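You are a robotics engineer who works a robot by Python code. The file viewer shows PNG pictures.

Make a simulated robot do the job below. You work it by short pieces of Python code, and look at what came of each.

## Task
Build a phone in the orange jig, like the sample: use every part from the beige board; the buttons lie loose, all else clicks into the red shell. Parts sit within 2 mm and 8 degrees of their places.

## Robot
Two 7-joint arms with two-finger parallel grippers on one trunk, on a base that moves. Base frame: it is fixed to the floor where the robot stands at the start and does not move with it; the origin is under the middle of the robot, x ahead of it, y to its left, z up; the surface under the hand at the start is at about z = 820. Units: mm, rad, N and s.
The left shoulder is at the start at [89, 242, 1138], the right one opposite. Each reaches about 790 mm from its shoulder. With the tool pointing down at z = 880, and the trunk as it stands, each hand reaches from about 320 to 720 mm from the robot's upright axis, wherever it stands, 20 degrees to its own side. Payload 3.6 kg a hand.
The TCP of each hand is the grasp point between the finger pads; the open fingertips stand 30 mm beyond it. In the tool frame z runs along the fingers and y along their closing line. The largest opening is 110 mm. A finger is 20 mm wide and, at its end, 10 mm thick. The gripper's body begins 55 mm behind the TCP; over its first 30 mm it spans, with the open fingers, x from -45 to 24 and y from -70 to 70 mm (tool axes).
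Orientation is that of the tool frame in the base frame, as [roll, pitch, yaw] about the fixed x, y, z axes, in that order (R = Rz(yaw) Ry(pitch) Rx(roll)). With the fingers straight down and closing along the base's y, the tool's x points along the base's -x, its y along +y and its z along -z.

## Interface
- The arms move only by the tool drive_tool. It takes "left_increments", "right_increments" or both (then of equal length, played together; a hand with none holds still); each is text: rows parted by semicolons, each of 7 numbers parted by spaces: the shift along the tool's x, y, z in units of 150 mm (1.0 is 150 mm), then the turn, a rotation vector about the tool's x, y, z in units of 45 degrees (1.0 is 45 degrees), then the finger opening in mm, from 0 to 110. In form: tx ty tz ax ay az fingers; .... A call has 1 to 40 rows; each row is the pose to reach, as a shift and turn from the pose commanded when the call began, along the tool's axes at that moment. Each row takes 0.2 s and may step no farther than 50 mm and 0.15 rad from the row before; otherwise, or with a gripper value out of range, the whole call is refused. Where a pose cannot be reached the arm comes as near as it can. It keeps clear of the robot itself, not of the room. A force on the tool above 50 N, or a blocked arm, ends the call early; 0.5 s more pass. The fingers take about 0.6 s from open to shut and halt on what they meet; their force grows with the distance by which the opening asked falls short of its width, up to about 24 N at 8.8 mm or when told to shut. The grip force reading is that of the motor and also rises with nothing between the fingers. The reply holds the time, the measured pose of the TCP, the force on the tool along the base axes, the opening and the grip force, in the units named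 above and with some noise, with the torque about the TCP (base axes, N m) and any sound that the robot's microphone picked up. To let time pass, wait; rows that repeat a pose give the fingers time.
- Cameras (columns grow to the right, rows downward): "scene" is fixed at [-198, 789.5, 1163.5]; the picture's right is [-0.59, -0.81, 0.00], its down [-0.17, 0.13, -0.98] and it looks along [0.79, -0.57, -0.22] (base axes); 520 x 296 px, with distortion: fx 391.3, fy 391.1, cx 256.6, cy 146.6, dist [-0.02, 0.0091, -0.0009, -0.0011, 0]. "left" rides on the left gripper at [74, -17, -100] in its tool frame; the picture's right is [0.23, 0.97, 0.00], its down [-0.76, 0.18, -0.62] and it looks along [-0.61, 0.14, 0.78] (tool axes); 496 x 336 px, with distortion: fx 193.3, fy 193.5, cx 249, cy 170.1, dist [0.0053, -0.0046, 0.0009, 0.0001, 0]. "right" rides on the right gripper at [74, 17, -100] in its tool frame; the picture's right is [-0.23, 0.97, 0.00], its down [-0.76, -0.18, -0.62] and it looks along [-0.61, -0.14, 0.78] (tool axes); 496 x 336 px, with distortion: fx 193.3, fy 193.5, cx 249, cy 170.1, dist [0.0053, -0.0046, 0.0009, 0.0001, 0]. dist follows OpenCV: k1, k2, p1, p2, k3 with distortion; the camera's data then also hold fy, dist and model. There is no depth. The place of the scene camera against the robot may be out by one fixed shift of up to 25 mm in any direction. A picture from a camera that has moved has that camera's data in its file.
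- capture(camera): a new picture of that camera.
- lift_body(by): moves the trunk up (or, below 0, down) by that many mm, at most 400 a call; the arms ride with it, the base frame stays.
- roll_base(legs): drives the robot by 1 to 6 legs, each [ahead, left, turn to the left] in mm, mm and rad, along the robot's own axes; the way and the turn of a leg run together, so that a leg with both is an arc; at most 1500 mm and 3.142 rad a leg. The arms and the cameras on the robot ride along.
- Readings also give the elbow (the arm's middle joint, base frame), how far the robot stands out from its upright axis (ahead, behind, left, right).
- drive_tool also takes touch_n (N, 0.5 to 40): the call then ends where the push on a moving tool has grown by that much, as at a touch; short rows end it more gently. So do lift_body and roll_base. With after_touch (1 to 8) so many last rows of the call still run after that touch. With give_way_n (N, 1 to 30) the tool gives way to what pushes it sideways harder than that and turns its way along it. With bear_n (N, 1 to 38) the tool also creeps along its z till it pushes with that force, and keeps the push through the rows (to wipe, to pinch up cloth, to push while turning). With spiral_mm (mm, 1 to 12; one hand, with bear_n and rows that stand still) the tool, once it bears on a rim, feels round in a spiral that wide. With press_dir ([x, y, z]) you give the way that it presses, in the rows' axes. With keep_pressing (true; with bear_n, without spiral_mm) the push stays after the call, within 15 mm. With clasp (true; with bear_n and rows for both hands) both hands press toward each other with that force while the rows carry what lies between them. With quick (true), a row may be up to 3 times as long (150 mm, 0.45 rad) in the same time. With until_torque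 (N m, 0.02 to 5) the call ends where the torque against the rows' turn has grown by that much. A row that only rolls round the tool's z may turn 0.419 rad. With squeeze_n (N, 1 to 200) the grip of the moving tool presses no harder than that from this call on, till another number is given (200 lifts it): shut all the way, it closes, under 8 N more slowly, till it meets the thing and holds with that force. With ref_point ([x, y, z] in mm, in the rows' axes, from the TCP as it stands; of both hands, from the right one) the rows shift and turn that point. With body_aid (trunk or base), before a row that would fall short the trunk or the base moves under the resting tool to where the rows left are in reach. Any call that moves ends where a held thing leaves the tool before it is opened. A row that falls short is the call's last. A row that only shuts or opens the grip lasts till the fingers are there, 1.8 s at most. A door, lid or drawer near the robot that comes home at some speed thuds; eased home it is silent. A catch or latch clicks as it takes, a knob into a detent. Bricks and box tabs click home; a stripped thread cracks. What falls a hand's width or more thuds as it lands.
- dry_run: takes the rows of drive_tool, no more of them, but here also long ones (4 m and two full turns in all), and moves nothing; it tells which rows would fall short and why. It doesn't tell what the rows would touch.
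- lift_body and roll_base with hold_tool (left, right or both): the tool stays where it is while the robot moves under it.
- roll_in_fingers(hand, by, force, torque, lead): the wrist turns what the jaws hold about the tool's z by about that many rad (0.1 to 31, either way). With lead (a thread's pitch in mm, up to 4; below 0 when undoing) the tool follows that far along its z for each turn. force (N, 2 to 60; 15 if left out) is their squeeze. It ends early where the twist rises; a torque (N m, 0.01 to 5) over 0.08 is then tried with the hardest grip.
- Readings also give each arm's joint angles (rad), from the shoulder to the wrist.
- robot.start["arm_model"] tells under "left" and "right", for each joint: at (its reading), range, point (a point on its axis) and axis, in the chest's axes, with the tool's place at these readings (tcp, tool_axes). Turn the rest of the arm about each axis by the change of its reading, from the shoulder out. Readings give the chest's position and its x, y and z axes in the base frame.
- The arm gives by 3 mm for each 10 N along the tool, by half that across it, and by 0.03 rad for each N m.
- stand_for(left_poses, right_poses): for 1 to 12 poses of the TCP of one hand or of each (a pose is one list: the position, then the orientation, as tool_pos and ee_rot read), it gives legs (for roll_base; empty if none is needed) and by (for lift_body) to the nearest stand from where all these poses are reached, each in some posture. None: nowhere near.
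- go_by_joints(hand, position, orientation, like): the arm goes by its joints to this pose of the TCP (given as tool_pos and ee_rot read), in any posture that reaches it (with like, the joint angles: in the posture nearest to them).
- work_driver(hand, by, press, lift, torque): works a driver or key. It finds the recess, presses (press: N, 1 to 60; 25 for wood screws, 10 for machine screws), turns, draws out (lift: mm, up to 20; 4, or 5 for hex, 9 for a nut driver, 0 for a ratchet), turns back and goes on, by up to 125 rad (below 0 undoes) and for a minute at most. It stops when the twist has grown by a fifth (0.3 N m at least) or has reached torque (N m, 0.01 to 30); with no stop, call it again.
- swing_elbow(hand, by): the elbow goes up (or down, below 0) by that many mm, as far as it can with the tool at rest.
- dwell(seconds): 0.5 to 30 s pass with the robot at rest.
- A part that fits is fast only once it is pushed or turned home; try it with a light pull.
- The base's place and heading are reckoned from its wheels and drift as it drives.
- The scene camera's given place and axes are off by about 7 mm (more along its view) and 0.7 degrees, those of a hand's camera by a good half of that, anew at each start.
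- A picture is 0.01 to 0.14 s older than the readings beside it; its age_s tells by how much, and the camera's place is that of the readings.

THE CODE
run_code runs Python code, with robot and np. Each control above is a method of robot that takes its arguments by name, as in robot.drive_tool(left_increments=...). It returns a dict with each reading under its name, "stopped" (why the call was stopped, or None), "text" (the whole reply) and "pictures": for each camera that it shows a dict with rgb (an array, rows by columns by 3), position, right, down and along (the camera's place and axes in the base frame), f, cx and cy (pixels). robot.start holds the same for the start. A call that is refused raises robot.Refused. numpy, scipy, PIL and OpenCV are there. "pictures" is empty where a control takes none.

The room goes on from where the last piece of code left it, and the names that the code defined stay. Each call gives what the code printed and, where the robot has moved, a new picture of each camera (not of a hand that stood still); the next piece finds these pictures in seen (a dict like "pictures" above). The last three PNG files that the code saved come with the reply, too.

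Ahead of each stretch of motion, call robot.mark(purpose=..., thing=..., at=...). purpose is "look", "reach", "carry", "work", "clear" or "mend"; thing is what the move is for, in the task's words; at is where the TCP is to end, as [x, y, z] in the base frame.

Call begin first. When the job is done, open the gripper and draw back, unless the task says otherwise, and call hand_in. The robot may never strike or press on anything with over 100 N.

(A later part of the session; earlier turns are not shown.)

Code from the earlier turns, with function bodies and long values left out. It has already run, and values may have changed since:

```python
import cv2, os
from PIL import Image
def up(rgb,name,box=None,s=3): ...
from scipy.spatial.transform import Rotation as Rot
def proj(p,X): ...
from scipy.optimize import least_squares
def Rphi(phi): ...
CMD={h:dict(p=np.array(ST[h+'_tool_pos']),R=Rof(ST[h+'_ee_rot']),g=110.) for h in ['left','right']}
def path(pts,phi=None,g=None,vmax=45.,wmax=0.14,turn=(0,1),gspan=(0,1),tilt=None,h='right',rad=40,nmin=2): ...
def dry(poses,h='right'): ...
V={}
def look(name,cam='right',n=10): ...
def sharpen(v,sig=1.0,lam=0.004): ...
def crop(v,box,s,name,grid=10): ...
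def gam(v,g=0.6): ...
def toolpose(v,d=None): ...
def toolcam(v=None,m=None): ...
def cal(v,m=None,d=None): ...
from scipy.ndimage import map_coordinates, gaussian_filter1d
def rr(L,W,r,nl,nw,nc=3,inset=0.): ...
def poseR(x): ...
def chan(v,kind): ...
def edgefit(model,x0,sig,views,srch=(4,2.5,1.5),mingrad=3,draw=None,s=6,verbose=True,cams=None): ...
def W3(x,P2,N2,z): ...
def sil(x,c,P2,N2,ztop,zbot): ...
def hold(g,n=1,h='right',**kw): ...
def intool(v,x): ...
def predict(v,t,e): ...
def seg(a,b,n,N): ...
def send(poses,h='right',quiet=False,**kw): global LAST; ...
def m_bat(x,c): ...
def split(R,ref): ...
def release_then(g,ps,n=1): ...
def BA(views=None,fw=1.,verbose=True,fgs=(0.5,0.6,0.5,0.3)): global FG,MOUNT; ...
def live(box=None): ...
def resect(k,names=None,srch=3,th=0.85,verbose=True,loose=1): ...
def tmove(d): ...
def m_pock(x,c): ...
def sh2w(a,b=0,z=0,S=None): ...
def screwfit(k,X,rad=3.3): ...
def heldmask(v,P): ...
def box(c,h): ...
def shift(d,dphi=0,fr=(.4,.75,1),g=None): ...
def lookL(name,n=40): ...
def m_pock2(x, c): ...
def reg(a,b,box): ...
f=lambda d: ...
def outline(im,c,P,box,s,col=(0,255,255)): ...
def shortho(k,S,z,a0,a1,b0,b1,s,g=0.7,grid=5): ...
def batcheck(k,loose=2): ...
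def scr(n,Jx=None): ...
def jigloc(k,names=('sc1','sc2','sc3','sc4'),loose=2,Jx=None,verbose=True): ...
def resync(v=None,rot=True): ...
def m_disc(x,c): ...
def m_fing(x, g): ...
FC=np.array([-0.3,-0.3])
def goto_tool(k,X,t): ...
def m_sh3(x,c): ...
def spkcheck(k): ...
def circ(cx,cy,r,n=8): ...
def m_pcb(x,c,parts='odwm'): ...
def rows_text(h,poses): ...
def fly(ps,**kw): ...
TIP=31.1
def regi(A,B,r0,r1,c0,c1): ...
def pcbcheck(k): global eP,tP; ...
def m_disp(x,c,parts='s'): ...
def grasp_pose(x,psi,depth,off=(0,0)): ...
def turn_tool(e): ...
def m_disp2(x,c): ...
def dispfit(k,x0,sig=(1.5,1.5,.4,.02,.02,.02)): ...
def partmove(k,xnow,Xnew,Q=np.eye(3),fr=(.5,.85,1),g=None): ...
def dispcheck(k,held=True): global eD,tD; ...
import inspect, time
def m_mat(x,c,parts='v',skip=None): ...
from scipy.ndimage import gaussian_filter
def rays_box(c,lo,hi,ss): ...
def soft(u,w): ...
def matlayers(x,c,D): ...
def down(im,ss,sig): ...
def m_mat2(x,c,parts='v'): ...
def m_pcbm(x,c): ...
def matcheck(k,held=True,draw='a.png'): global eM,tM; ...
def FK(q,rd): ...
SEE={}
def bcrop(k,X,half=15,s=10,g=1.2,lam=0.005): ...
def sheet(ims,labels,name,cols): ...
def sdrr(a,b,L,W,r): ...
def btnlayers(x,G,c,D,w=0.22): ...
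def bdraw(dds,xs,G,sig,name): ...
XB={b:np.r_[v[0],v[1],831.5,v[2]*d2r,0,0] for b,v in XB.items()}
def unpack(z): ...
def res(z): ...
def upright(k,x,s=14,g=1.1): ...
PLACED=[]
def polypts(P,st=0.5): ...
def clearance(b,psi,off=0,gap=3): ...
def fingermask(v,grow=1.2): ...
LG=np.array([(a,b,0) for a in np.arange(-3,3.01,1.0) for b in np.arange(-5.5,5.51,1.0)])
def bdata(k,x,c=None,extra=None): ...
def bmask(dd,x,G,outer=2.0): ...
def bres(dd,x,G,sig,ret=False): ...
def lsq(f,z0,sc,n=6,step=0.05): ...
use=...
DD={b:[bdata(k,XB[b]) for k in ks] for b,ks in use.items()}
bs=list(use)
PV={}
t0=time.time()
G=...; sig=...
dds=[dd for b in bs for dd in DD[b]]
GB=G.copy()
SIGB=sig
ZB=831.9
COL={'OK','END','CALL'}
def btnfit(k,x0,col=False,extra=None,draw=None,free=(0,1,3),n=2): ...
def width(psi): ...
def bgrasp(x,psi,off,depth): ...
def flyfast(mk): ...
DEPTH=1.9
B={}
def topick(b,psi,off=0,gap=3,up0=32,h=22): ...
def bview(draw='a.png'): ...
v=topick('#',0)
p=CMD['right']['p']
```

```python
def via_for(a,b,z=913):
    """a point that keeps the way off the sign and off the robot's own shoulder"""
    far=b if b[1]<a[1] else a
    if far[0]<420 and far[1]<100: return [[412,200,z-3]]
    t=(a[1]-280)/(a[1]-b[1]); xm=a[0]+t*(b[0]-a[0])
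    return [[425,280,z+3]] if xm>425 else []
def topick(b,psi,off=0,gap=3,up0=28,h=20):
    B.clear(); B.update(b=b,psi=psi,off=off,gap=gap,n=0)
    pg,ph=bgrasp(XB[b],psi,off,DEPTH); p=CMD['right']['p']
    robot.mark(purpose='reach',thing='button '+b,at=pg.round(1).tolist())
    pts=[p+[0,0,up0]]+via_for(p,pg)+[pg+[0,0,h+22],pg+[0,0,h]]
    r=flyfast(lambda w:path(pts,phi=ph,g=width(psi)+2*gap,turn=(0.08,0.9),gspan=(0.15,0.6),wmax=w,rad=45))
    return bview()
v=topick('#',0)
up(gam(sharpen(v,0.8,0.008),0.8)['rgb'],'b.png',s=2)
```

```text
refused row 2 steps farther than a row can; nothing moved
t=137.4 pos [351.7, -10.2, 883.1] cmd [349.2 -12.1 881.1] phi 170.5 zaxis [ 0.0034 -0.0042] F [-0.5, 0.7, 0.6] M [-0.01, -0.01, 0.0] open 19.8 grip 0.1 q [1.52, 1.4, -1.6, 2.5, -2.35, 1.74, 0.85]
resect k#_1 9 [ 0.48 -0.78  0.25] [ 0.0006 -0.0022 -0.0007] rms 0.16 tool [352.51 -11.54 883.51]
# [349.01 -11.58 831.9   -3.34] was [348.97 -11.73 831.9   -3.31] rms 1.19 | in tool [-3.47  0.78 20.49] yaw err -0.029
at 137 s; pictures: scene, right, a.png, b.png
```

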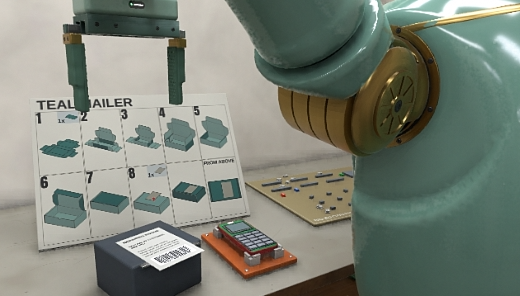

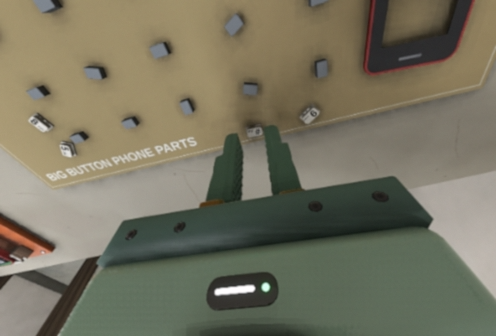

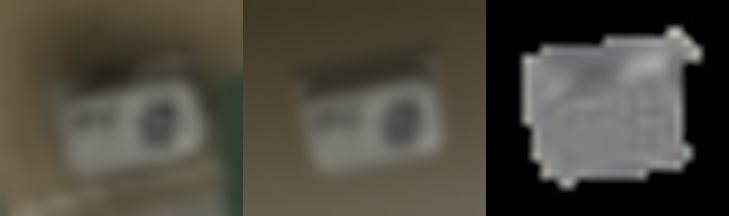

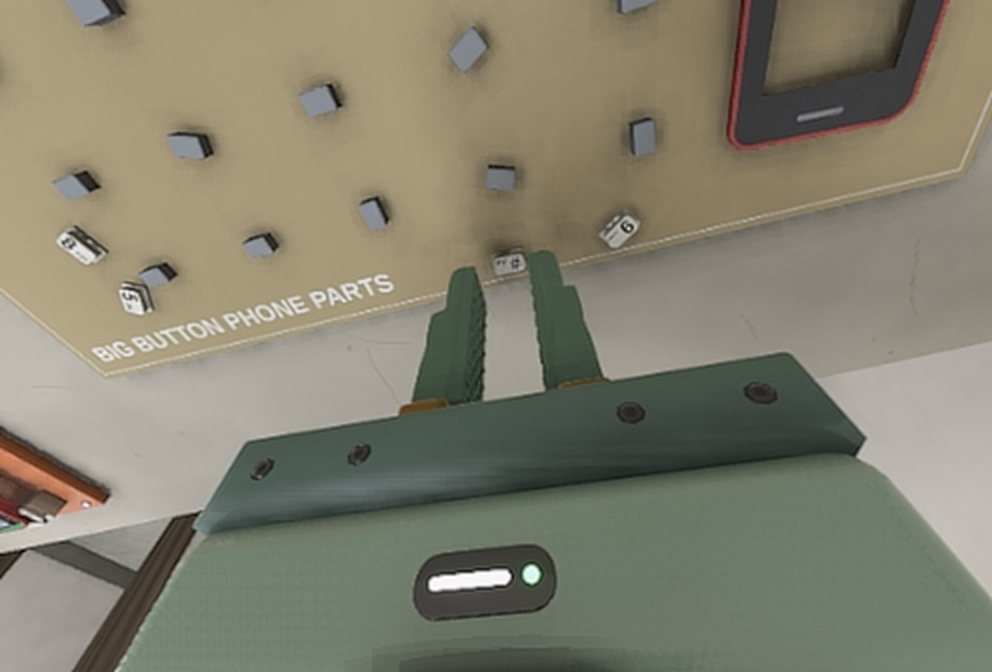

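```python
def flyfast(mk): return fly(mk(0.145))
MV=[]
def down_to(depth=None,wy=0.5):
    b=B['b']; x=B['x'].copy(); x[3]=wy*x[3]+(1-wy)*XB[b][3]; XB[b]=x
    pg,ph=bgrasp(x,B['psi'],B['off'],DEPTH if depth is None else depth); resync(V[B['k']]); c=CMD['right']
    r=send(shift(pg-c['p'],ph-c['phi'],fr=(.35,.7,.92,1)))
    return bview()
v=down_to()
crop(gam(sharpen(v,0.75,0.006),0.8),(215,105,295,175),10,'b.png',grid=0)
```

```text
t=138.6 pos [347.0, -12.9, 862.2] cmd [349.2 -11.9 861.1] phi 169.7 zaxis [-0.001  -0.0055] F [-0.5, 0.1, 0.6] M [0.01, 0.01, -0.01] open 19.8 grip 0.1 q [1.45, 1.4, -1.63, 2.5, -2.41, 1.68, 0.9]
resect k#_2 8 [0.58 0.35 0.02] [ 0.0012 -0.001  -0.0009] rms 0.18 tool [347.2  -12.97 861.68]
# [348.62 -12.28 831.9   -3.27] was [349.01 -11.58 831.9   -3.32] rms 0.96 | in tool [ 1.52 -0.74 -1.32] yaw err 0.047
at 139 s; pictures: scene, right, a.png, b.png
```

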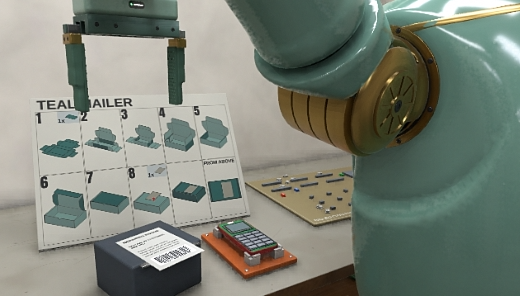

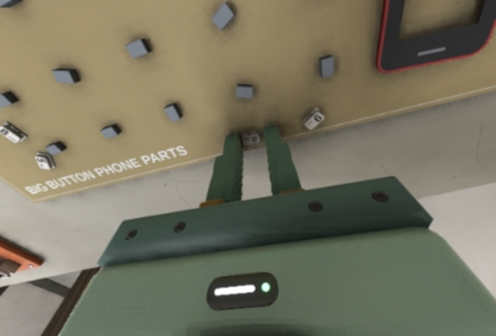

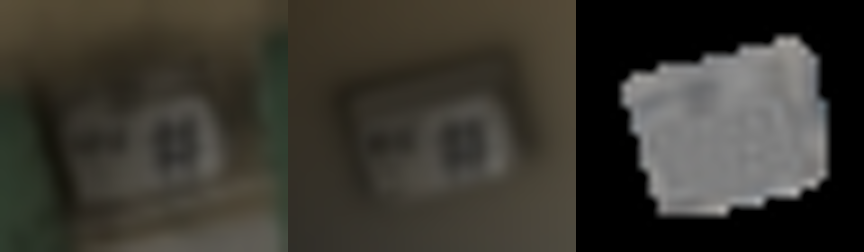

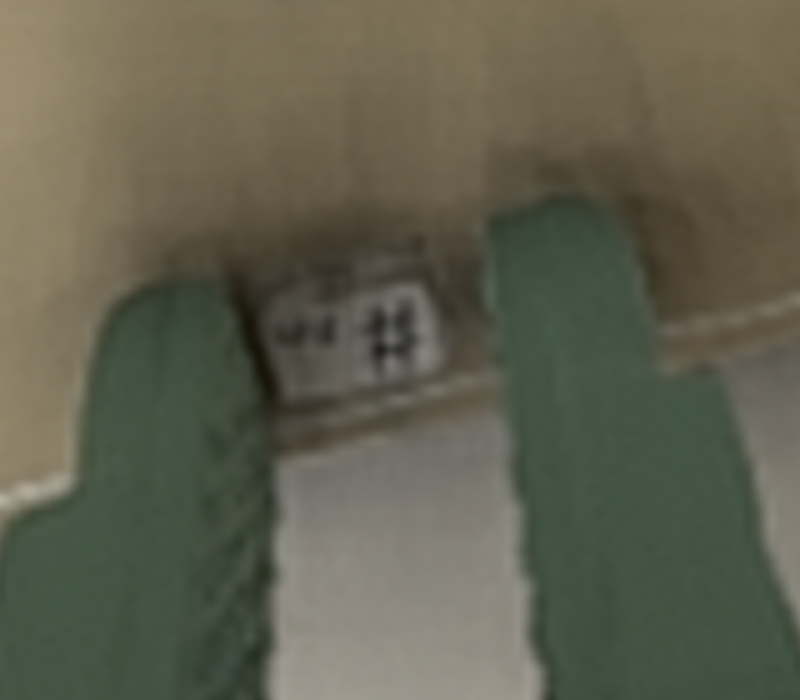

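```python
TS=8; ta=(np.arange(12*TS)+.5)/TS-6; tb=(np.arange(17*TS)+.5)/TS-8.5; TA,TB=np.meshgrid(ta,tb,indexing='ij'); TSD=sdrr(TA,TB,GB[0],GB[1],GB[2])
TEX={}
def tex(k,x,col=False,lam=0.012):
    c=sharpen(cal(k),0.75,lam); P=np.stack([TA,TB,0*TA],-1)@poseR(x).T+x[:3]; uv=proj(c,P)
    im=c['rgb'].min(2) if col else chan(c,'lum')
    T=map_coordinates(im,[uv[...,1],uv[...,0]],order=3,mode='nearest')
    ok=fingermask(V[k],0.8)[np.clip(uv[...,1].round().astype(int),0,335),np.clip(uv[...,0].round().astype(int),0,495)]==0
    return T,ok
def addtex(b,k,x,w=1):
    T,ok=tex(k,x,b in COL); m=(TSD<-0.7)&ok; T=(T-T[m].mean())/T[m].std(); TEX.setdefault(b,{})[k]=(T,ok*w)
def reftex(b):
    W=sum(w for T,w in TEX[b].values()); return sum(T*w for T,w in TEX[b].values())/np.maximum(W,1e-6),W>0
def legfit(k,b,x0,free=(0,1,3),srch=2.0,draw=None):
    T,okr=reftex(b); T=gaussian_filter(T,0.15*TS); c=sharpen(cal(k),0.75,0.012); im=c['rgb'].min(2) if b in COL else chan(c,'lum')
    from scipy.ndimage import spline_filter
    im=spline_filter(im,3); fm=fingermask(V[k],0.8)
    sel=(TSD<-0.75)&okr; sel[::2]=False; sel[:,::2]=False; P=np.c_[TA[sel],TB[sel],0*TA[sel]]; t=T[sel]
    def samp(x): uv=proj(c,P@poseR(x).T+x[:3]); return map_coordinates(im,[uv[:,1],uv[:,0]],order=3,prefilter=False,mode='nearest'),uv
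    def okm(uv): return fm[uv[:,1].round().astype(int),uv[:,0].round().astype(int)]==0
    def resid(x,m):
        I=samp(x)[0][m]; a,bb=P[m,0]/4,P[m,1]/6; Bg=np.c_[a*0+1,a,bb,a*a,bb*bb,a*bb]
        Q,_=np.linalg.qr(Bg); I=I-Q@(Q.T@I); tt=t[m]-Q@(Q.T@t[m]); return I/np.linalg.norm(I)-tt/np.linalg.norm(tt)
    best=None; R=poseR(x0)
    for da in np.arange(-srch,srch+.01,.5):
        for db in np.arange(-srch,srch+.01,.5):
            x=np.array(x0,float); x[:3]+=R@[da,db,0]; m=okm(samp(x)[1])
            if m.mean()<0.45: continue
            s=(resid(x,m)**2).sum()
            if best is None or s<best[0]: best=(s,x)
    x=best[1]; free=list(free); sc=np.array([.3,.3,.3,.03,.03,.03])[free]
    for it in range(2):
        m=okm(samp(x)[1]); u0=x[free].copy()
        def f(u):
            y=x.copy(); y[free]=u0+(u-1)*sc; return np.r_[resid(y,m),(y[3]-x0[3])*0.6]
        r=least_squares(f,np.ones(len(free)),diff_step=0.03); x[free]=u0+(r.x-1)*sc
    legfit.ncc=1-(resid(x,m)**2).sum()/2
    if draw:
        I,ok=tex(k,x,b in COL); mm=(TSD<-0.7)&ok; I=(I-I[mm].mean())/I[mm].std(); ims=[]
        for Z in (T,I):
            z=cv2.cvtColor(cv2.resize(np.clip(140+45*Z[::-1,::-1],0,255).astype(np.uint8),None,fx=3,fy=3,interpolation=cv2.INTER_CUBIC),cv2.COLOR_GRAY2RGB)
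            z[np.abs(cv2.resize(TSD[::-1,::-1],None,fx=3,fy=3))<0.03]=(255,0,0); ims.append(z)
        Image.fromarray(np.hstack(ims)).save(draw)
    return x
for (b,k),x in PV.items(): addtex(b,k,x,w=[s for s in SEE[b] if s[1]==k][0][0]**2 if any(s[1]==k for s in SEE[b]) else 1)
x0=np.r_[349.0,-11.7,ZB,-3.31,0,0]
for k in ('k#_1','k#_2'):
    x=legfit(k,'#',x0,draw='a.png'); print(k,x.round(2),legfit.ncc,(intool(V[k],x)[0]-np.r_[FC,TIP]).round(2))
```

```text
k#_1 [348.57 -11.28 831.9   -3.33   0.     0.  ] 0.8857560982768491 [-3.95  0.56 20.49]
k#_2 [348.7  -11.46 831.9   -3.31   0.     0.  ] 0.9234134974693573 [ 1.44 -1.57 -1.32]
at 139 s; pictures: a.png
```

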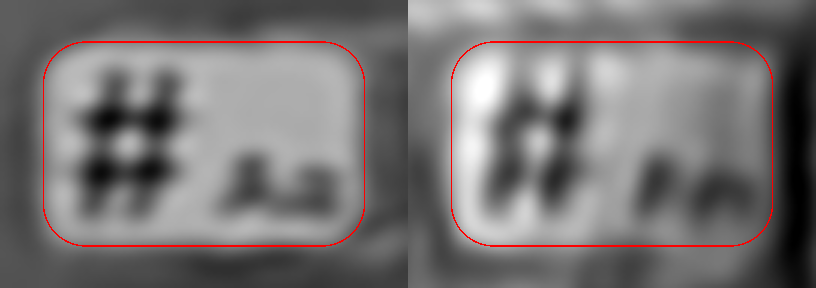

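```python
def bview(draw='a.png',shape=True):
    b=B['b']; B['n']+=1; k='k%s_%d'%(b,B['n']); v=look(k,n=25); B['k']=k
    resect(k,live((-300,300)),loose=2)
    x=XB[b]
    if shape or b not in TEX:
        x=btnfit(k,XB[b],b in COL,draw='s.png' if b not in TEX else None); print('  shape fit',x[:4].round(2),'rms %.2f'%btnfit.rms)
    if b in TEX: x=legfit(k,b,XB[b],draw=draw); print('  ncc %.2f'%legfit.ncc,end=' ')
    B['x']=x; t,e=intool(v,x); B['t']=t; B['e']=e
    print(b,x[:4].round(2),'was',XB[b][:4].round(2),'| in tool',(t-np.r_[FC,TIP]).round(2),'yaw err %.3f'%((e[0]+B['psi']+np.pi)%(2*np.pi)-np.pi))
    return v
def closeon(depth=None,gain=0.85):
    t=B['t']-np.r_[FC,TIP]; d=np.array([0,gain*t[1] if abs(t[1])>0.5 else 0,t[2]+(DEPTH if depth is None else depth)])
    if abs(d[2])<0.25: d[2]=0
    ex=t[0]-B['off']
    if abs(ex)>2: d[0]=0.7*ex
    c=CMD['right']; p=tmove(d); w=width(B['psi']); XB[B['b']]=B['x']
    rows=[(p,c['R'],min(c['g'],w+3))] if np.abs(d).max()>0 else []
    r=send(rows+[(p,c['R'],w-3.2)]*2)
    return bview(shape=False)
B['x']=x; B['t']=intool(V['k#_2'],x)[0]
v=closeon()
crop(gam(sharpen(v,0.75,0.006),0.7),(215,105,295,175),10,'b.png',grid=0)
```

```text
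t=139.2 pos [345.5, -10.7, 859.8] cmd [349.5 -10.6 860.5] phi 169.4 zaxis [ 0.0003 -0.0037] F [0.6, -0.3, 0.6] M [0.01, 0.0, -0.01] open 12.3 grip 7.6 q [1.44, 1.4, -1.63, 2.5, -2.42, 1.68, 0.92]
    ['right_mean force: [0.2, -0.32, -0.37]']
resect k#_3 8 [ 1.26 -0.18 -0.17] [-0.0005 -0.001  -0.0027] rms 0.23 tool [346.53 -11.3  860.14]
  ncc 0.91 # [347.77 -11.24 831.9   -3.34] was [348.7  -11.46 831.9   -3.31] | in tool [ 1.43 -0.09 -2.86] yaw err -0.010
at 139 s; pictures: scene, right, a.png, b.png
```

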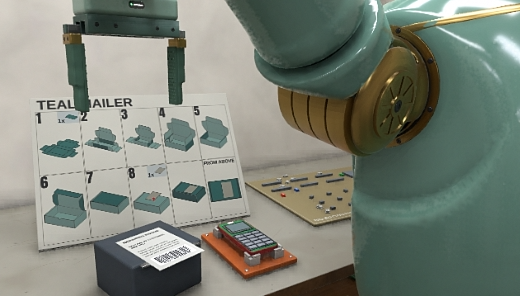

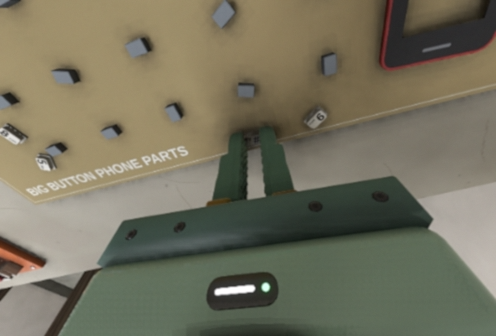

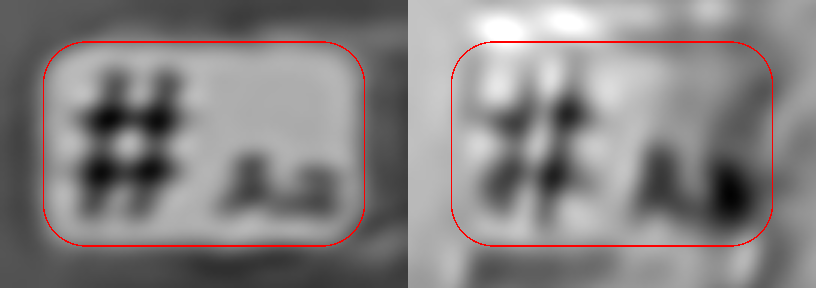

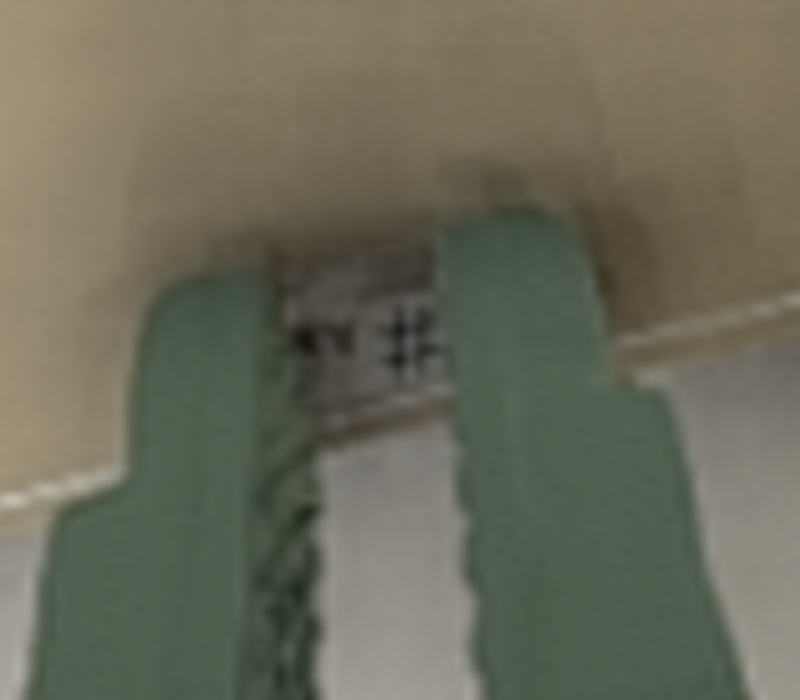

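```python
LAY=[['CALL','OK','END'],['1','2','3'],['4','5','6'],['7','8','9'],['*','0','#']]
CELL={b:np.array([(2-i)*11.8,(1-j)*16.8]) for i,row in enumerate(LAY) for j,b in enumerate(row)}
# mat frame from the last view on it
XK=edgefit(m_mat2,np.r_[sh2w(-27.3,0,3.15,np.r_[365.8,414,852.9,-.06,0,0]),-0.061,0,0],[1,1,.3,.01,.002,.002],['m9'],srch=(2,1.2),mingrad=2); XK[4:]=0
HB=5.4; HW=1.6
EJ={0:np.array([-2.8,0.5,-2.4,0.012]),-1:np.array([-2.8,0.5,-2.4,0.012])}
def cellpos(b,h,X=None):
    """place of the cap top when the flange's underside is h above the wall tops"""
    X=XK if X is None else X; return X[:3]+poseR(X)@np.r_[CELL[b],h+HB]
def toplace(h=10):
    b=B['b']; key=int(round(B['psi']/(np.pi/2))); B['key']=key; E=EJ[key]; B['hold']=B['k']; B['th']=B['t'].copy(); B['eh']=B['e'].copy()
    ph=XK[3]+B['psi']; pt=cellpos(b,h)-Rphi(ph)@B['t']-E[:3]; p=CMD['right']['p']
    robot.mark(purpose='carry',thing='button '+b,at=(pt-[0,0,h]).round(1).tolist())
    pts=[p+[0,0,38]]+via_for(p,pt,z=915)+[pt+[0,0,20],pt]
    r=flyfast(lambda w:path(pts,phi=ph-E[3],turn=(0.08,0.9),wmax=w,rad=45))
toplace()
v=look('q1',n=30); jigloc('q1',['sc1','sc2'])
crop(gam(sharpen(v,0.75,0.006),0.75),(190,85,330,200),10,'b.png',grid=0)
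x=legfit('q1','#',predict(v,B['th'],B['eh']),draw='a.png'); print(legfit.ncc,intool(v,x),B['th'],B['eh'])
```

```text
x [338.571, 415.652, 855.82, -0.06, 0.001, -0.0] 
   sd [0.145, 0.068, 0.263, 0.003, 0.002, 0.002] n 39 rms 0.42
t=145.0 pos [313.7, 402.1, 900.0] cmd [318.  400.1 901.9] phi -4.4 zaxis [-0.0005 -0.0066] F [0.0, -0.6, 1.0] M [0.03, 0.02, -0.02] open 12.3 grip 7.9 q [1.85, -0.18, -1.8, 1.74, -1.99, 1.58, -1.52]
jigloc ['sc1', 'sc2'] [2.97 0.59 0.3 ] [-0.0009 -0.0007  0.0086] res 0.24 tool [316.5  402.81 900.75]
0.8964935818704611 (array([ 1.10501122, -0.33003552, 28.23719934]), array([-0.01193002, -0.00284445, -0.00353185])) [ 1.12711237 -0.39002897 28.23765158] [-0.00953041 -0.00286298 -0.00353043]
at 145 s; pictures: scene, right, b.png, a.png
```

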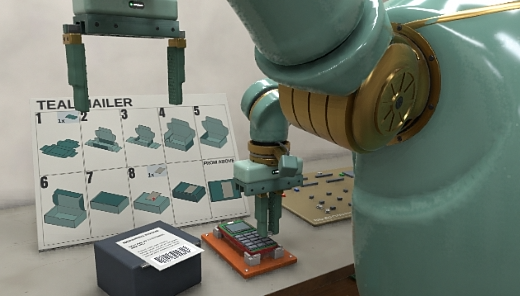

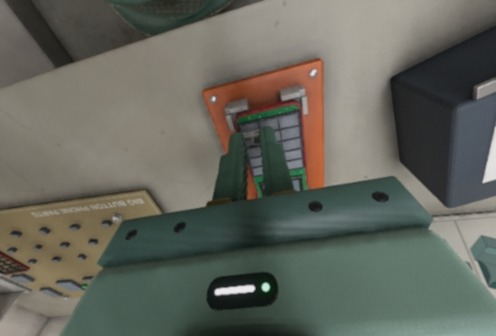

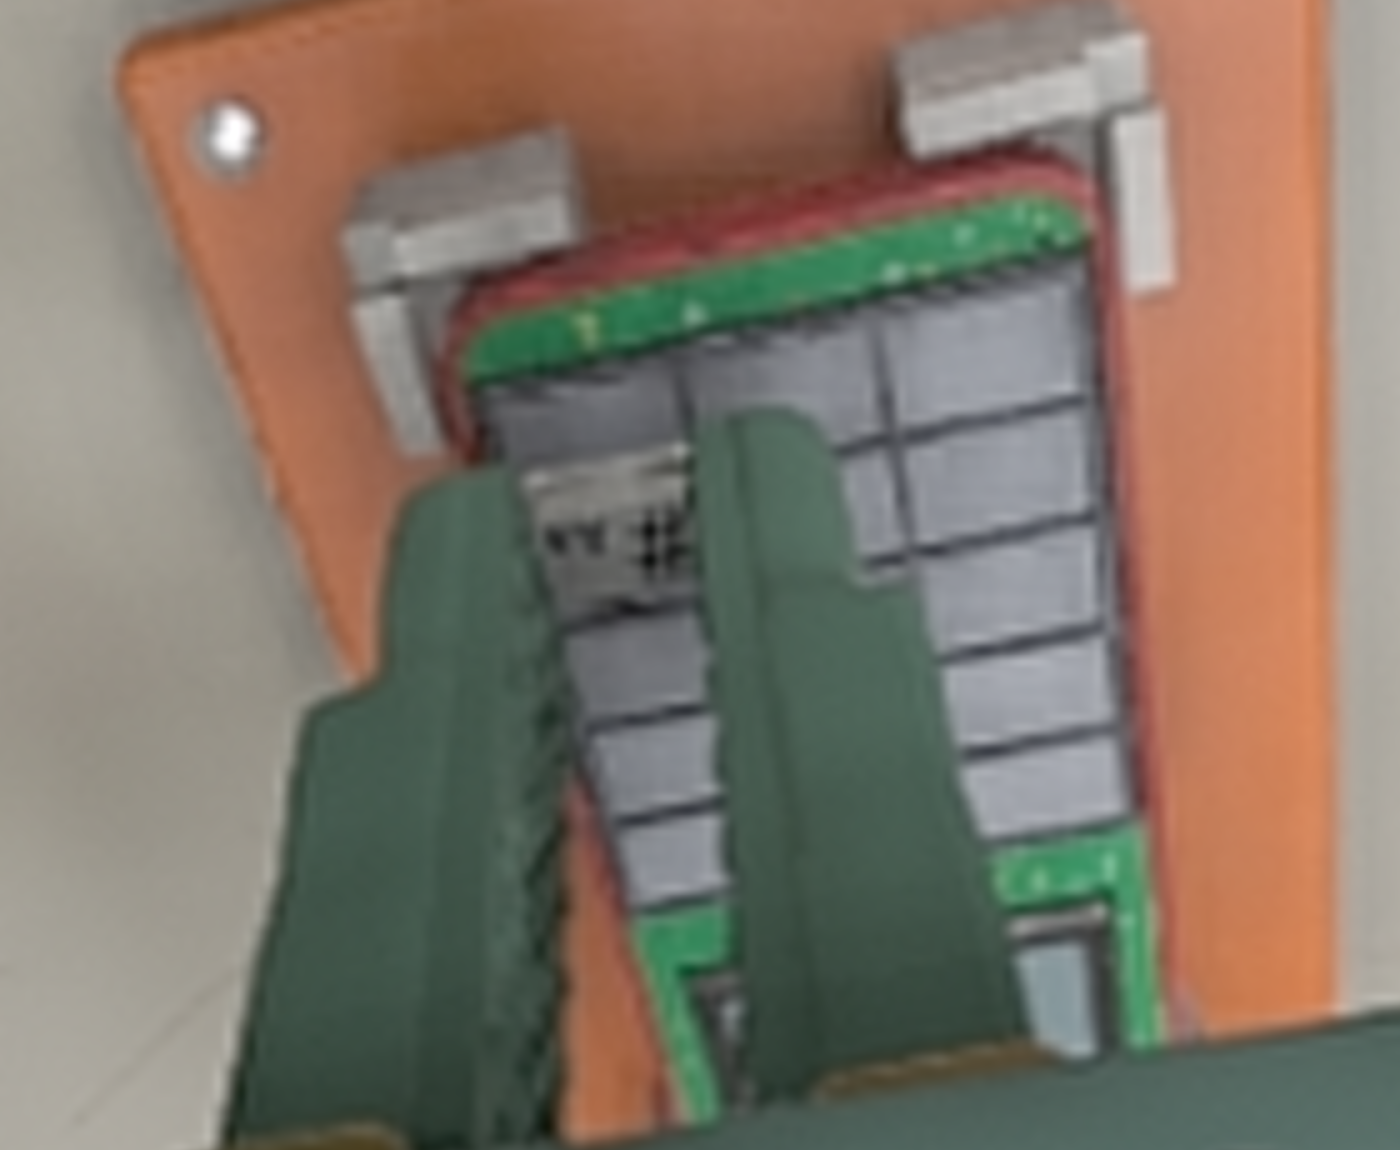

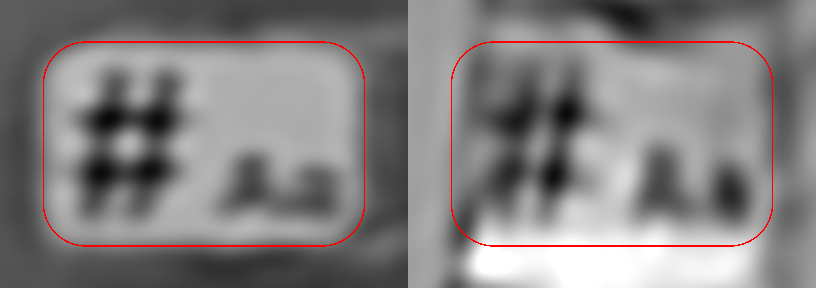

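```python
PH=dict(pa=26.8,pb=0,pz=-2.7,L=125.15,W=52.95,da=58.9,db=0,dz=0.3,dL=30.35,dW=38.4,fa=30.1,na=-31.0)
def m_ph(x,c,ph=None,parts='godf'):
    q=PH if ph is None else ph; out=[]
    if 'g' in parts: out+=m_mat2(x,c)
    if 'o' in parts:
        P2,N2=rr(q['L'],q['W'],6.17,26,12,2); k=~((P2[:,0]>0)&(np.abs(P2[:,1])<9))&~((P2[:,0]>-59)&(P2[:,0]<6)&(np.abs(P2[:,1])>24))
        out.append((*sil(x,c,P2[k]+[q['pa'],q['pb']],N2[k],q['pz'],q['pz']-1.5),'green',-1))
    if 'd' in parts:
        P2,N2=rr(q['dL'],q['dW'],1.5,7,9,0); out.append((*W3(x,P2+[q['da'],q['db']],N2,q['dz']),'b',-1))
    if 'f' in parts:
        P2,N2=seg((q['fa'],-24),(q['fa'],24),12,(1,0)); out.append((*sil(x,c,P2,N2,0,-1.6),'green',1))
        P2,N2=seg((q['na'],-22),(q['na'],22),12,(-1,0)); out.append((*sil(x,c,P2,N2,-1.6,q['pz']),'green',1))
    return out
def btnhull(x): return np.vstack([W3(x,*rr(GB[0]+.6,GB[1]+.6,.3,1,1,1),0.2)[0],W3(x,*rr(GB[4]+.6,GB[5]+.6,.3,1,1,1),-HB)[0]])
SEAT={}
def phmask(k,xb=None,X=None):
    v=V[k]; m=fingermask(v,1.0).copy(); c=cal(k); X=XK if X is None else X
    xs=[np.r_[cellpos(b,-HW,X),X[3],0,0] for b in PLACED]+([xb] if xb is not None else [])
    for x in xs: cv2.fillConvexPoly(m,cv2.convexHull(proj(c,btnhull(x)).round().astype(np.int32)),1)
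    v['mask']=m
def phfit(k,xb=None,draw=None,parts='godf',verbose=False,x0=None):
    phmask(k,xb); x0=XK if x0 is None else x0
    return edgefit(lambda x,c:m_ph(x,c,parts=parts),x0,[1.2,1.2,.35,.012,.0015,.0015],[k],srch=(2.2,1.3,1.0),mingrad=2.5,draw=draw,verbose=verbose)
xb=x.copy()
for k,xx in (('m9',None),('q1',xb)):
    for parts in ('g','odf','godf'): print(k,parts,end=' '); X=phfit(k,xx,'a.png',parts,True)
print('offset',poseR(X).T@(xb[:3]-cellpos('#',0,X)),xb[3]-X[3])
```

```text
m9 g x [338.679, 415.626, 855.593, -0.06, 0.0, -0.0] 
   sd [0.159, 0.07, 0.294, 0.003, 0.001, 0.001] n 40 rms 0.38
m9 odf x [339.158, 415.529, 855.116, -0.057, 0.001, 0.0] 
   sd [0.086, 0.224, 0.192, 0.003, 0.001, 0.001] n 45 rms 0.51
m9 godf x [339.145, 415.539, 854.972, -0.058, 0.0, -0.0] 
   sd [0.084, 0.061, 0.177, 0.002, 0.001, 0.001] n 85 rms 0.56
q1 g x [338.668, 415.628, 855.787, -0.061, 0.0, 0.0] 
   sd [0.242, 0.151, 0.331, 0.005, 0.001, 0.001] n 16 rms 0.29
q1 odf x [339.07, 415.701, 855.987, -0.056, -0.0, 0.0] 
   sd [0.147, 0.23, 0.311, 0.004, 0.001, 0.001] n 38 rms 0.85
q1 godf x [339.196, 415.71, 855.471, -0.054, 0.0, -0.0] 
   sd [0.141, 0.092, 0.27, 0.002, 0.001, 0.001] n 54 rms 0.84
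offset [ 0.52704481  2.17482242 11.63672856] -0.02748996783924472
at 145 s; pictures: a.png
```

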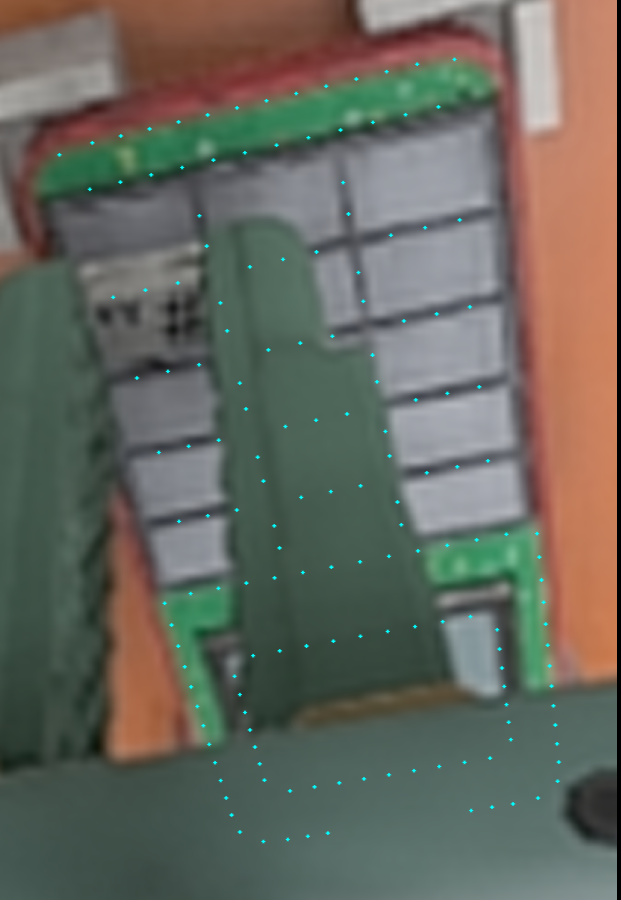

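```python
XK=np.r_[338.62,415.63,855.8,-0.060,0,0]
PARTS='g'; QV=[]
def pview(k=None,held=True,draw='a.png'):
    b=B['b']
    if k is None:
        B['n']+=1; k='q%s_%d'%(b,B['n']); v=look(k,n=30); jigloc(k,['sc1','sc2'] if B['key']==0 else ['sc1','sc3'],verbose=False)
    v=V[k]; B['k']=k
    x0=predict(v,B['th'],B['eh']) if held else np.r_[cellpos(b,-HW),XK[3],0,0]
    x=legfit(k,b,x0,srch=1.0,draw='s.png'); t,e=intool(v,x)
    if held:
        slip=t-B['th']; x=x0 if np.abs(slip).max()<0.25 else x
    X=phfit(k,x,draw,PARTS); o=poseR(X).T@(x[:3]-cellpos(b,0,X)); dy=(x[3]-X[3]+np.pi)%(2*np.pi)-np.pi
    B.update(xb=x,X=X,o=o,dy=dy); QV.append((k,B['key'],x.copy(),list(PLACED)))
    c=CMD['right']; p,R=toolpose(v); E=np.r_[p-c['p'],split(R,c['phi'])[0]-c['phi']]; MV.append((b,k,c['p'].copy(),E,o.copy(),v['rd']['right_joint angles']))
    print(k,'offset',o.round(2),'yaw %.3f'%dy,'| ncc %.2f'%legfit.ncc,('slip '+str(slip[:2].round(2))) if held else '','| mat',X[:4].round(3),'E',E.round(3),'d',v['d'][:3].round(2))
    return v
def correct(h,gain=1.0,bias=(0,0),fr=(.4,.75,.95,1),yaw=True):
    o=B['o']; d=poseR(B['X'])@np.r_[-(o[:2]*gain)+np.array(bias),h-o[2]]; dy=-B['dy'] if yaw and abs(B['dy'])>0.012 else 0
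    Q=Rot.from_euler('z',dy).as_matrix(); CMD['right']['phi_t']=CMD['right']['phi']+dy
    r=send(partmove(B['k'],B['xb'],B['xb'][:3]+d,Q,fr=fr)); return pview()
v=pview('q1')
v=correct(0.8)
```

```text
q1 offset [ 1.11  2.1  11.35] yaw -0.019 | ncc 0.90 slip [-0.02  0.06] | mat [338.686 415.608 855.761  -0.06 ] E [-1.449  2.693 -1.107  0.003] d [2.97 0.59 0.3 ]
t=146.8 pos [312.7, 398.1, 890.1] cmd [316.7 398.1 891.3] phi -3.2 zaxis [-0.0034 -0.0064] F [0.9, 0.7, 0.2] M [-0.01, 0.02, -0.04] open 12.3 grip 7.6 q [1.83, -0.17, -1.82, 1.76, -2.0, 1.56, -1.52]
q#_4 offset [ 0.07 -2.02  0.26] yaw 0.007 | ncc 0.89 slip [0.01 0.07] | mat [338.524 415.534 855.782  -0.063] E [-1.63   0.68  -1.629  0.007] d [ 2.68  0.9  -0.18]
at 147 s; pictures: scene, right, s.png, a.png
```

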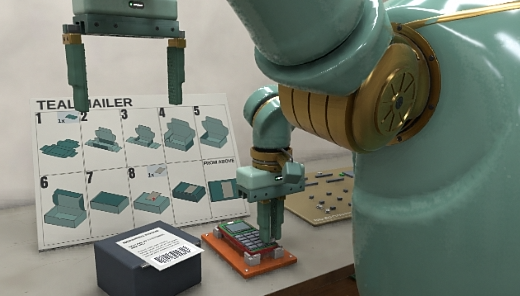

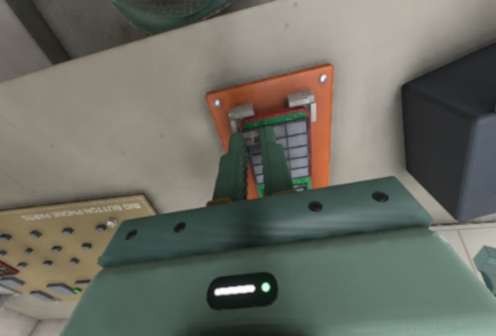

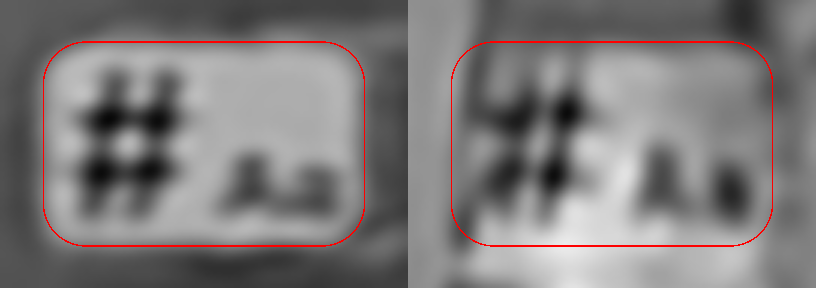

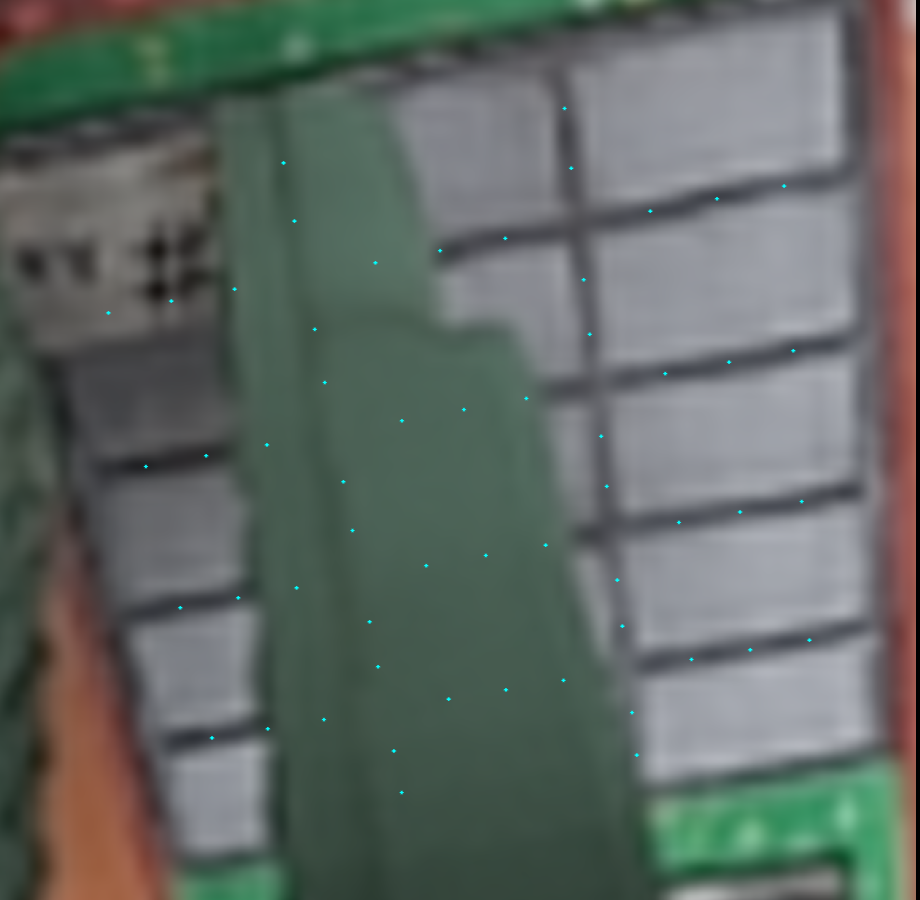

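```python
v=correct(0.6,fr=(.5,.9,1))
```

```text
t=147.5 pos [314.1, 398.1, 890.6] cmd [316.8 400.1 891.6] phi -3.2 zaxis [-0.0034 -0.0064] F [-0.1, -0.2, -0.1] M [0.0, -0.02, -0.02] open 12.3 grip 7.8 q [1.83, -0.17, -1.82, 1.75, -2.0, 1.56, -1.52]
q#_5 offset [ 0.6  -0.79  1.01] yaw 0.007 | ncc 0.89 slip [0.   0.07] | mat [338.636 415.346 855.791  -0.063] E [-0.986 -0.362 -1.21   0.007] d [ 2.09  1.96 -0.24]
at 148 s; pictures: scene, s.png, a.png
```

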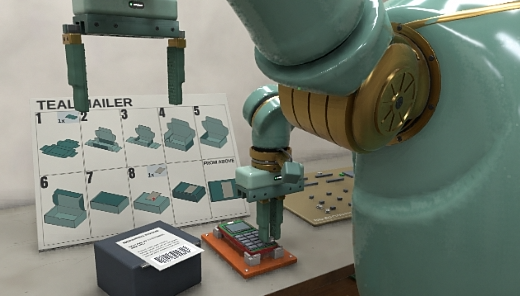

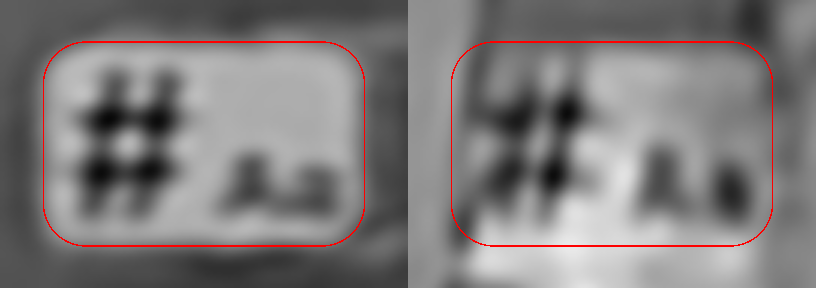

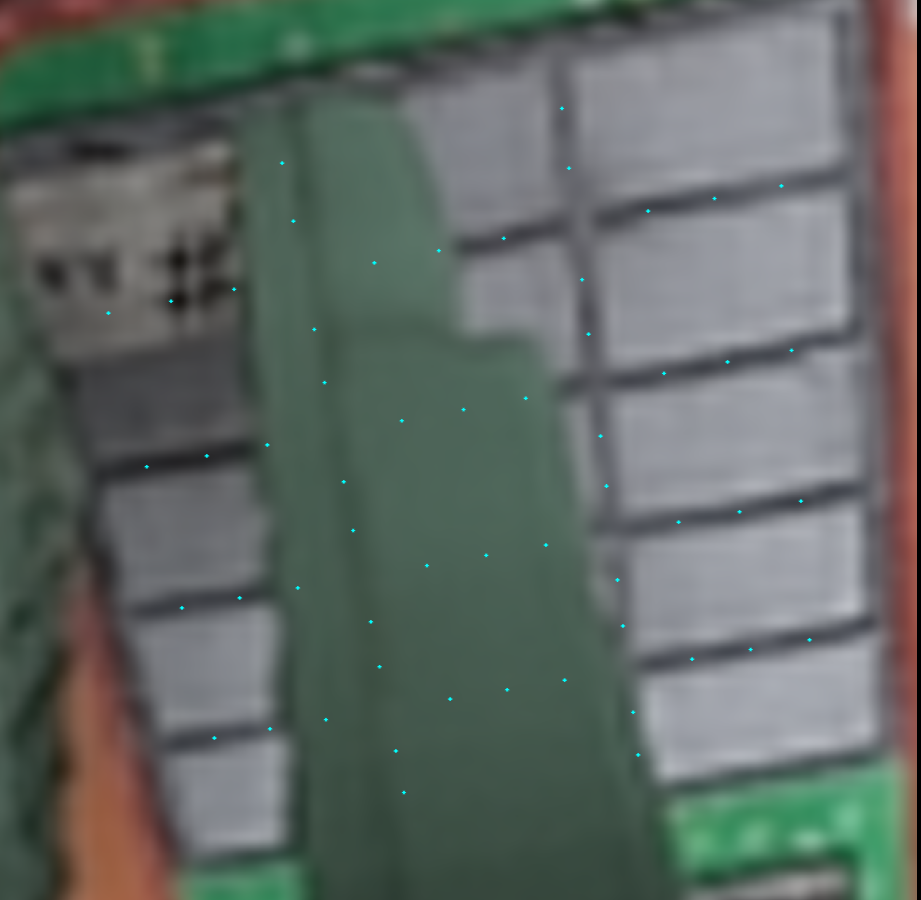

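```python
v=correct(0.2,fr=(.6,1))
```

```text
t=148.0 pos [312.4, 400.0, 890.1] cmd [316.2 401.  890.8] phi -3.2 zaxis [-0.0034 -0.0064] F [-0.5, 0.3, 0.3] M [-0.01, 0.0, -0.03] open 12.3 grip 7.3 q [1.83, -0.18, -1.82, 1.75, -2.0, 1.56, -1.52]
q#_6 offset [ 0.38 -0.19 -0.42] yaw 0.010 | ncc 0.89 slip [0.01 0.07] | mat [338.534 415.502 855.71   -0.065] E [-0.738 -0.363 -1.912  0.008] d [3.06 1.2  0.11]
at 148 s; pictures: scene, s.png, a.png
```

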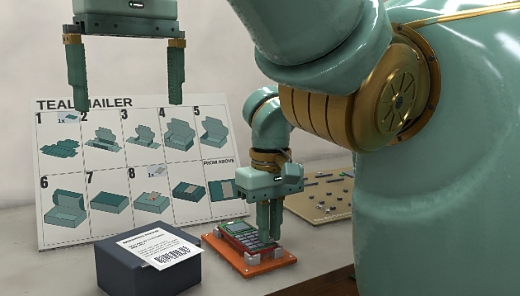

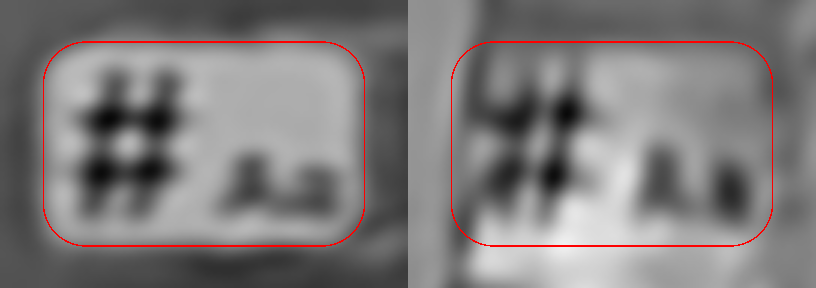

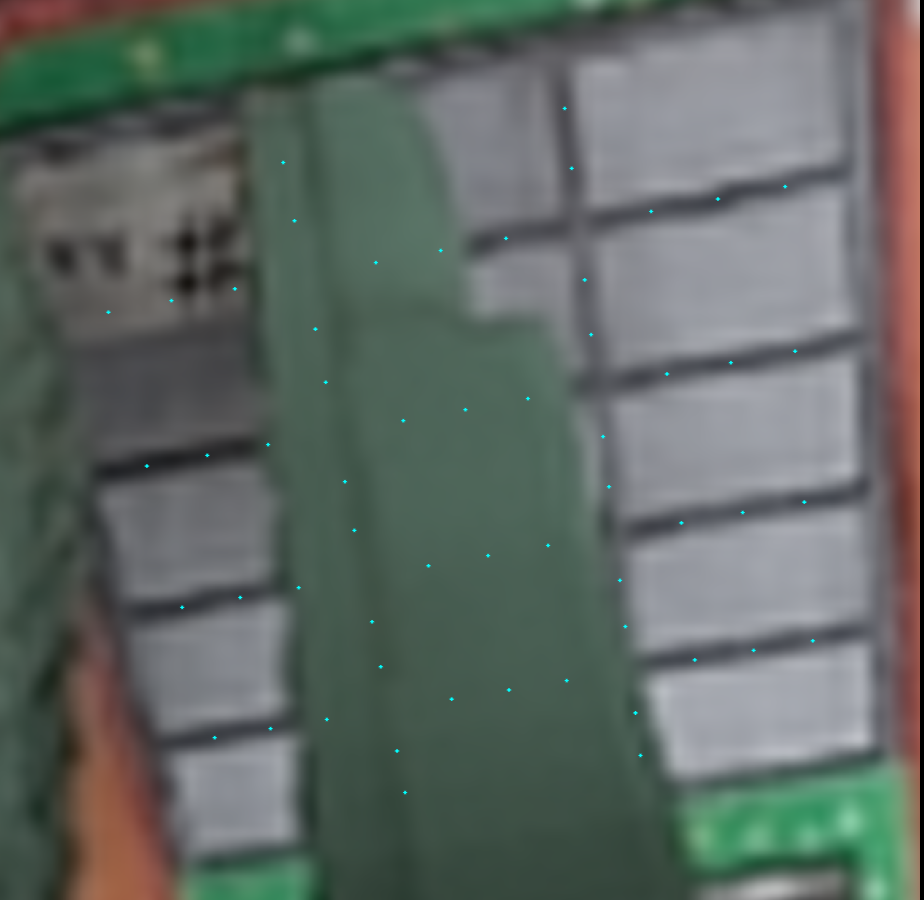

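```python
def release(extra=4.0):
    b=B['b']; c=CMD['right']; robot.mark(purpose='clear',thing='button '+b,at=c['p'].round(1).tolist())
    r=hold(width(B['psi'])+extra,n=2)
    v=pview(held=False); SEAT[b]=(B['o'].copy(),B['dy']); 
    x=legfit(B['k'],b,B['xb'],free=(0,1,3,4,5),srch=0.5); print('tilt guess',x[4:6].round(2),'ncc %.2f'%legfit.ncc)
    crop(gam(sharpen(v,0.75,0.006),0.7),(205,100,305,180),11,'b.png',grid=0); return v
v=release()
```

```text
t=148.8 pos [312.7, 400.2, 889.7] cmd [316.2 401.  890.8] phi -3.2 zaxis [-0.0034 -0.0064] F [-0.4, -0.2, 0.0] M [0.02, -0.02, -0.02] open 17.2 grip 0.1 q [1.83, -0.18, -1.82, 1.75, -2.0, 1.56, -1.52]
    ['right_mean force: [0.39, 0.3, 0.04]']
q#_7 offset [ 0.94 -0.04 -1.55] yaw 0.009 | ncc 0.93  | mat [338.6   415.276 855.753  -0.066] E [-0.43  -0.22  -2.203  0.008] d [3.02 1.09 0.22]
tilt guess [-0.06 -0.09] ncc 0.93
at 149 s; pictures: scene, right, s.png, a.png, b.png
```

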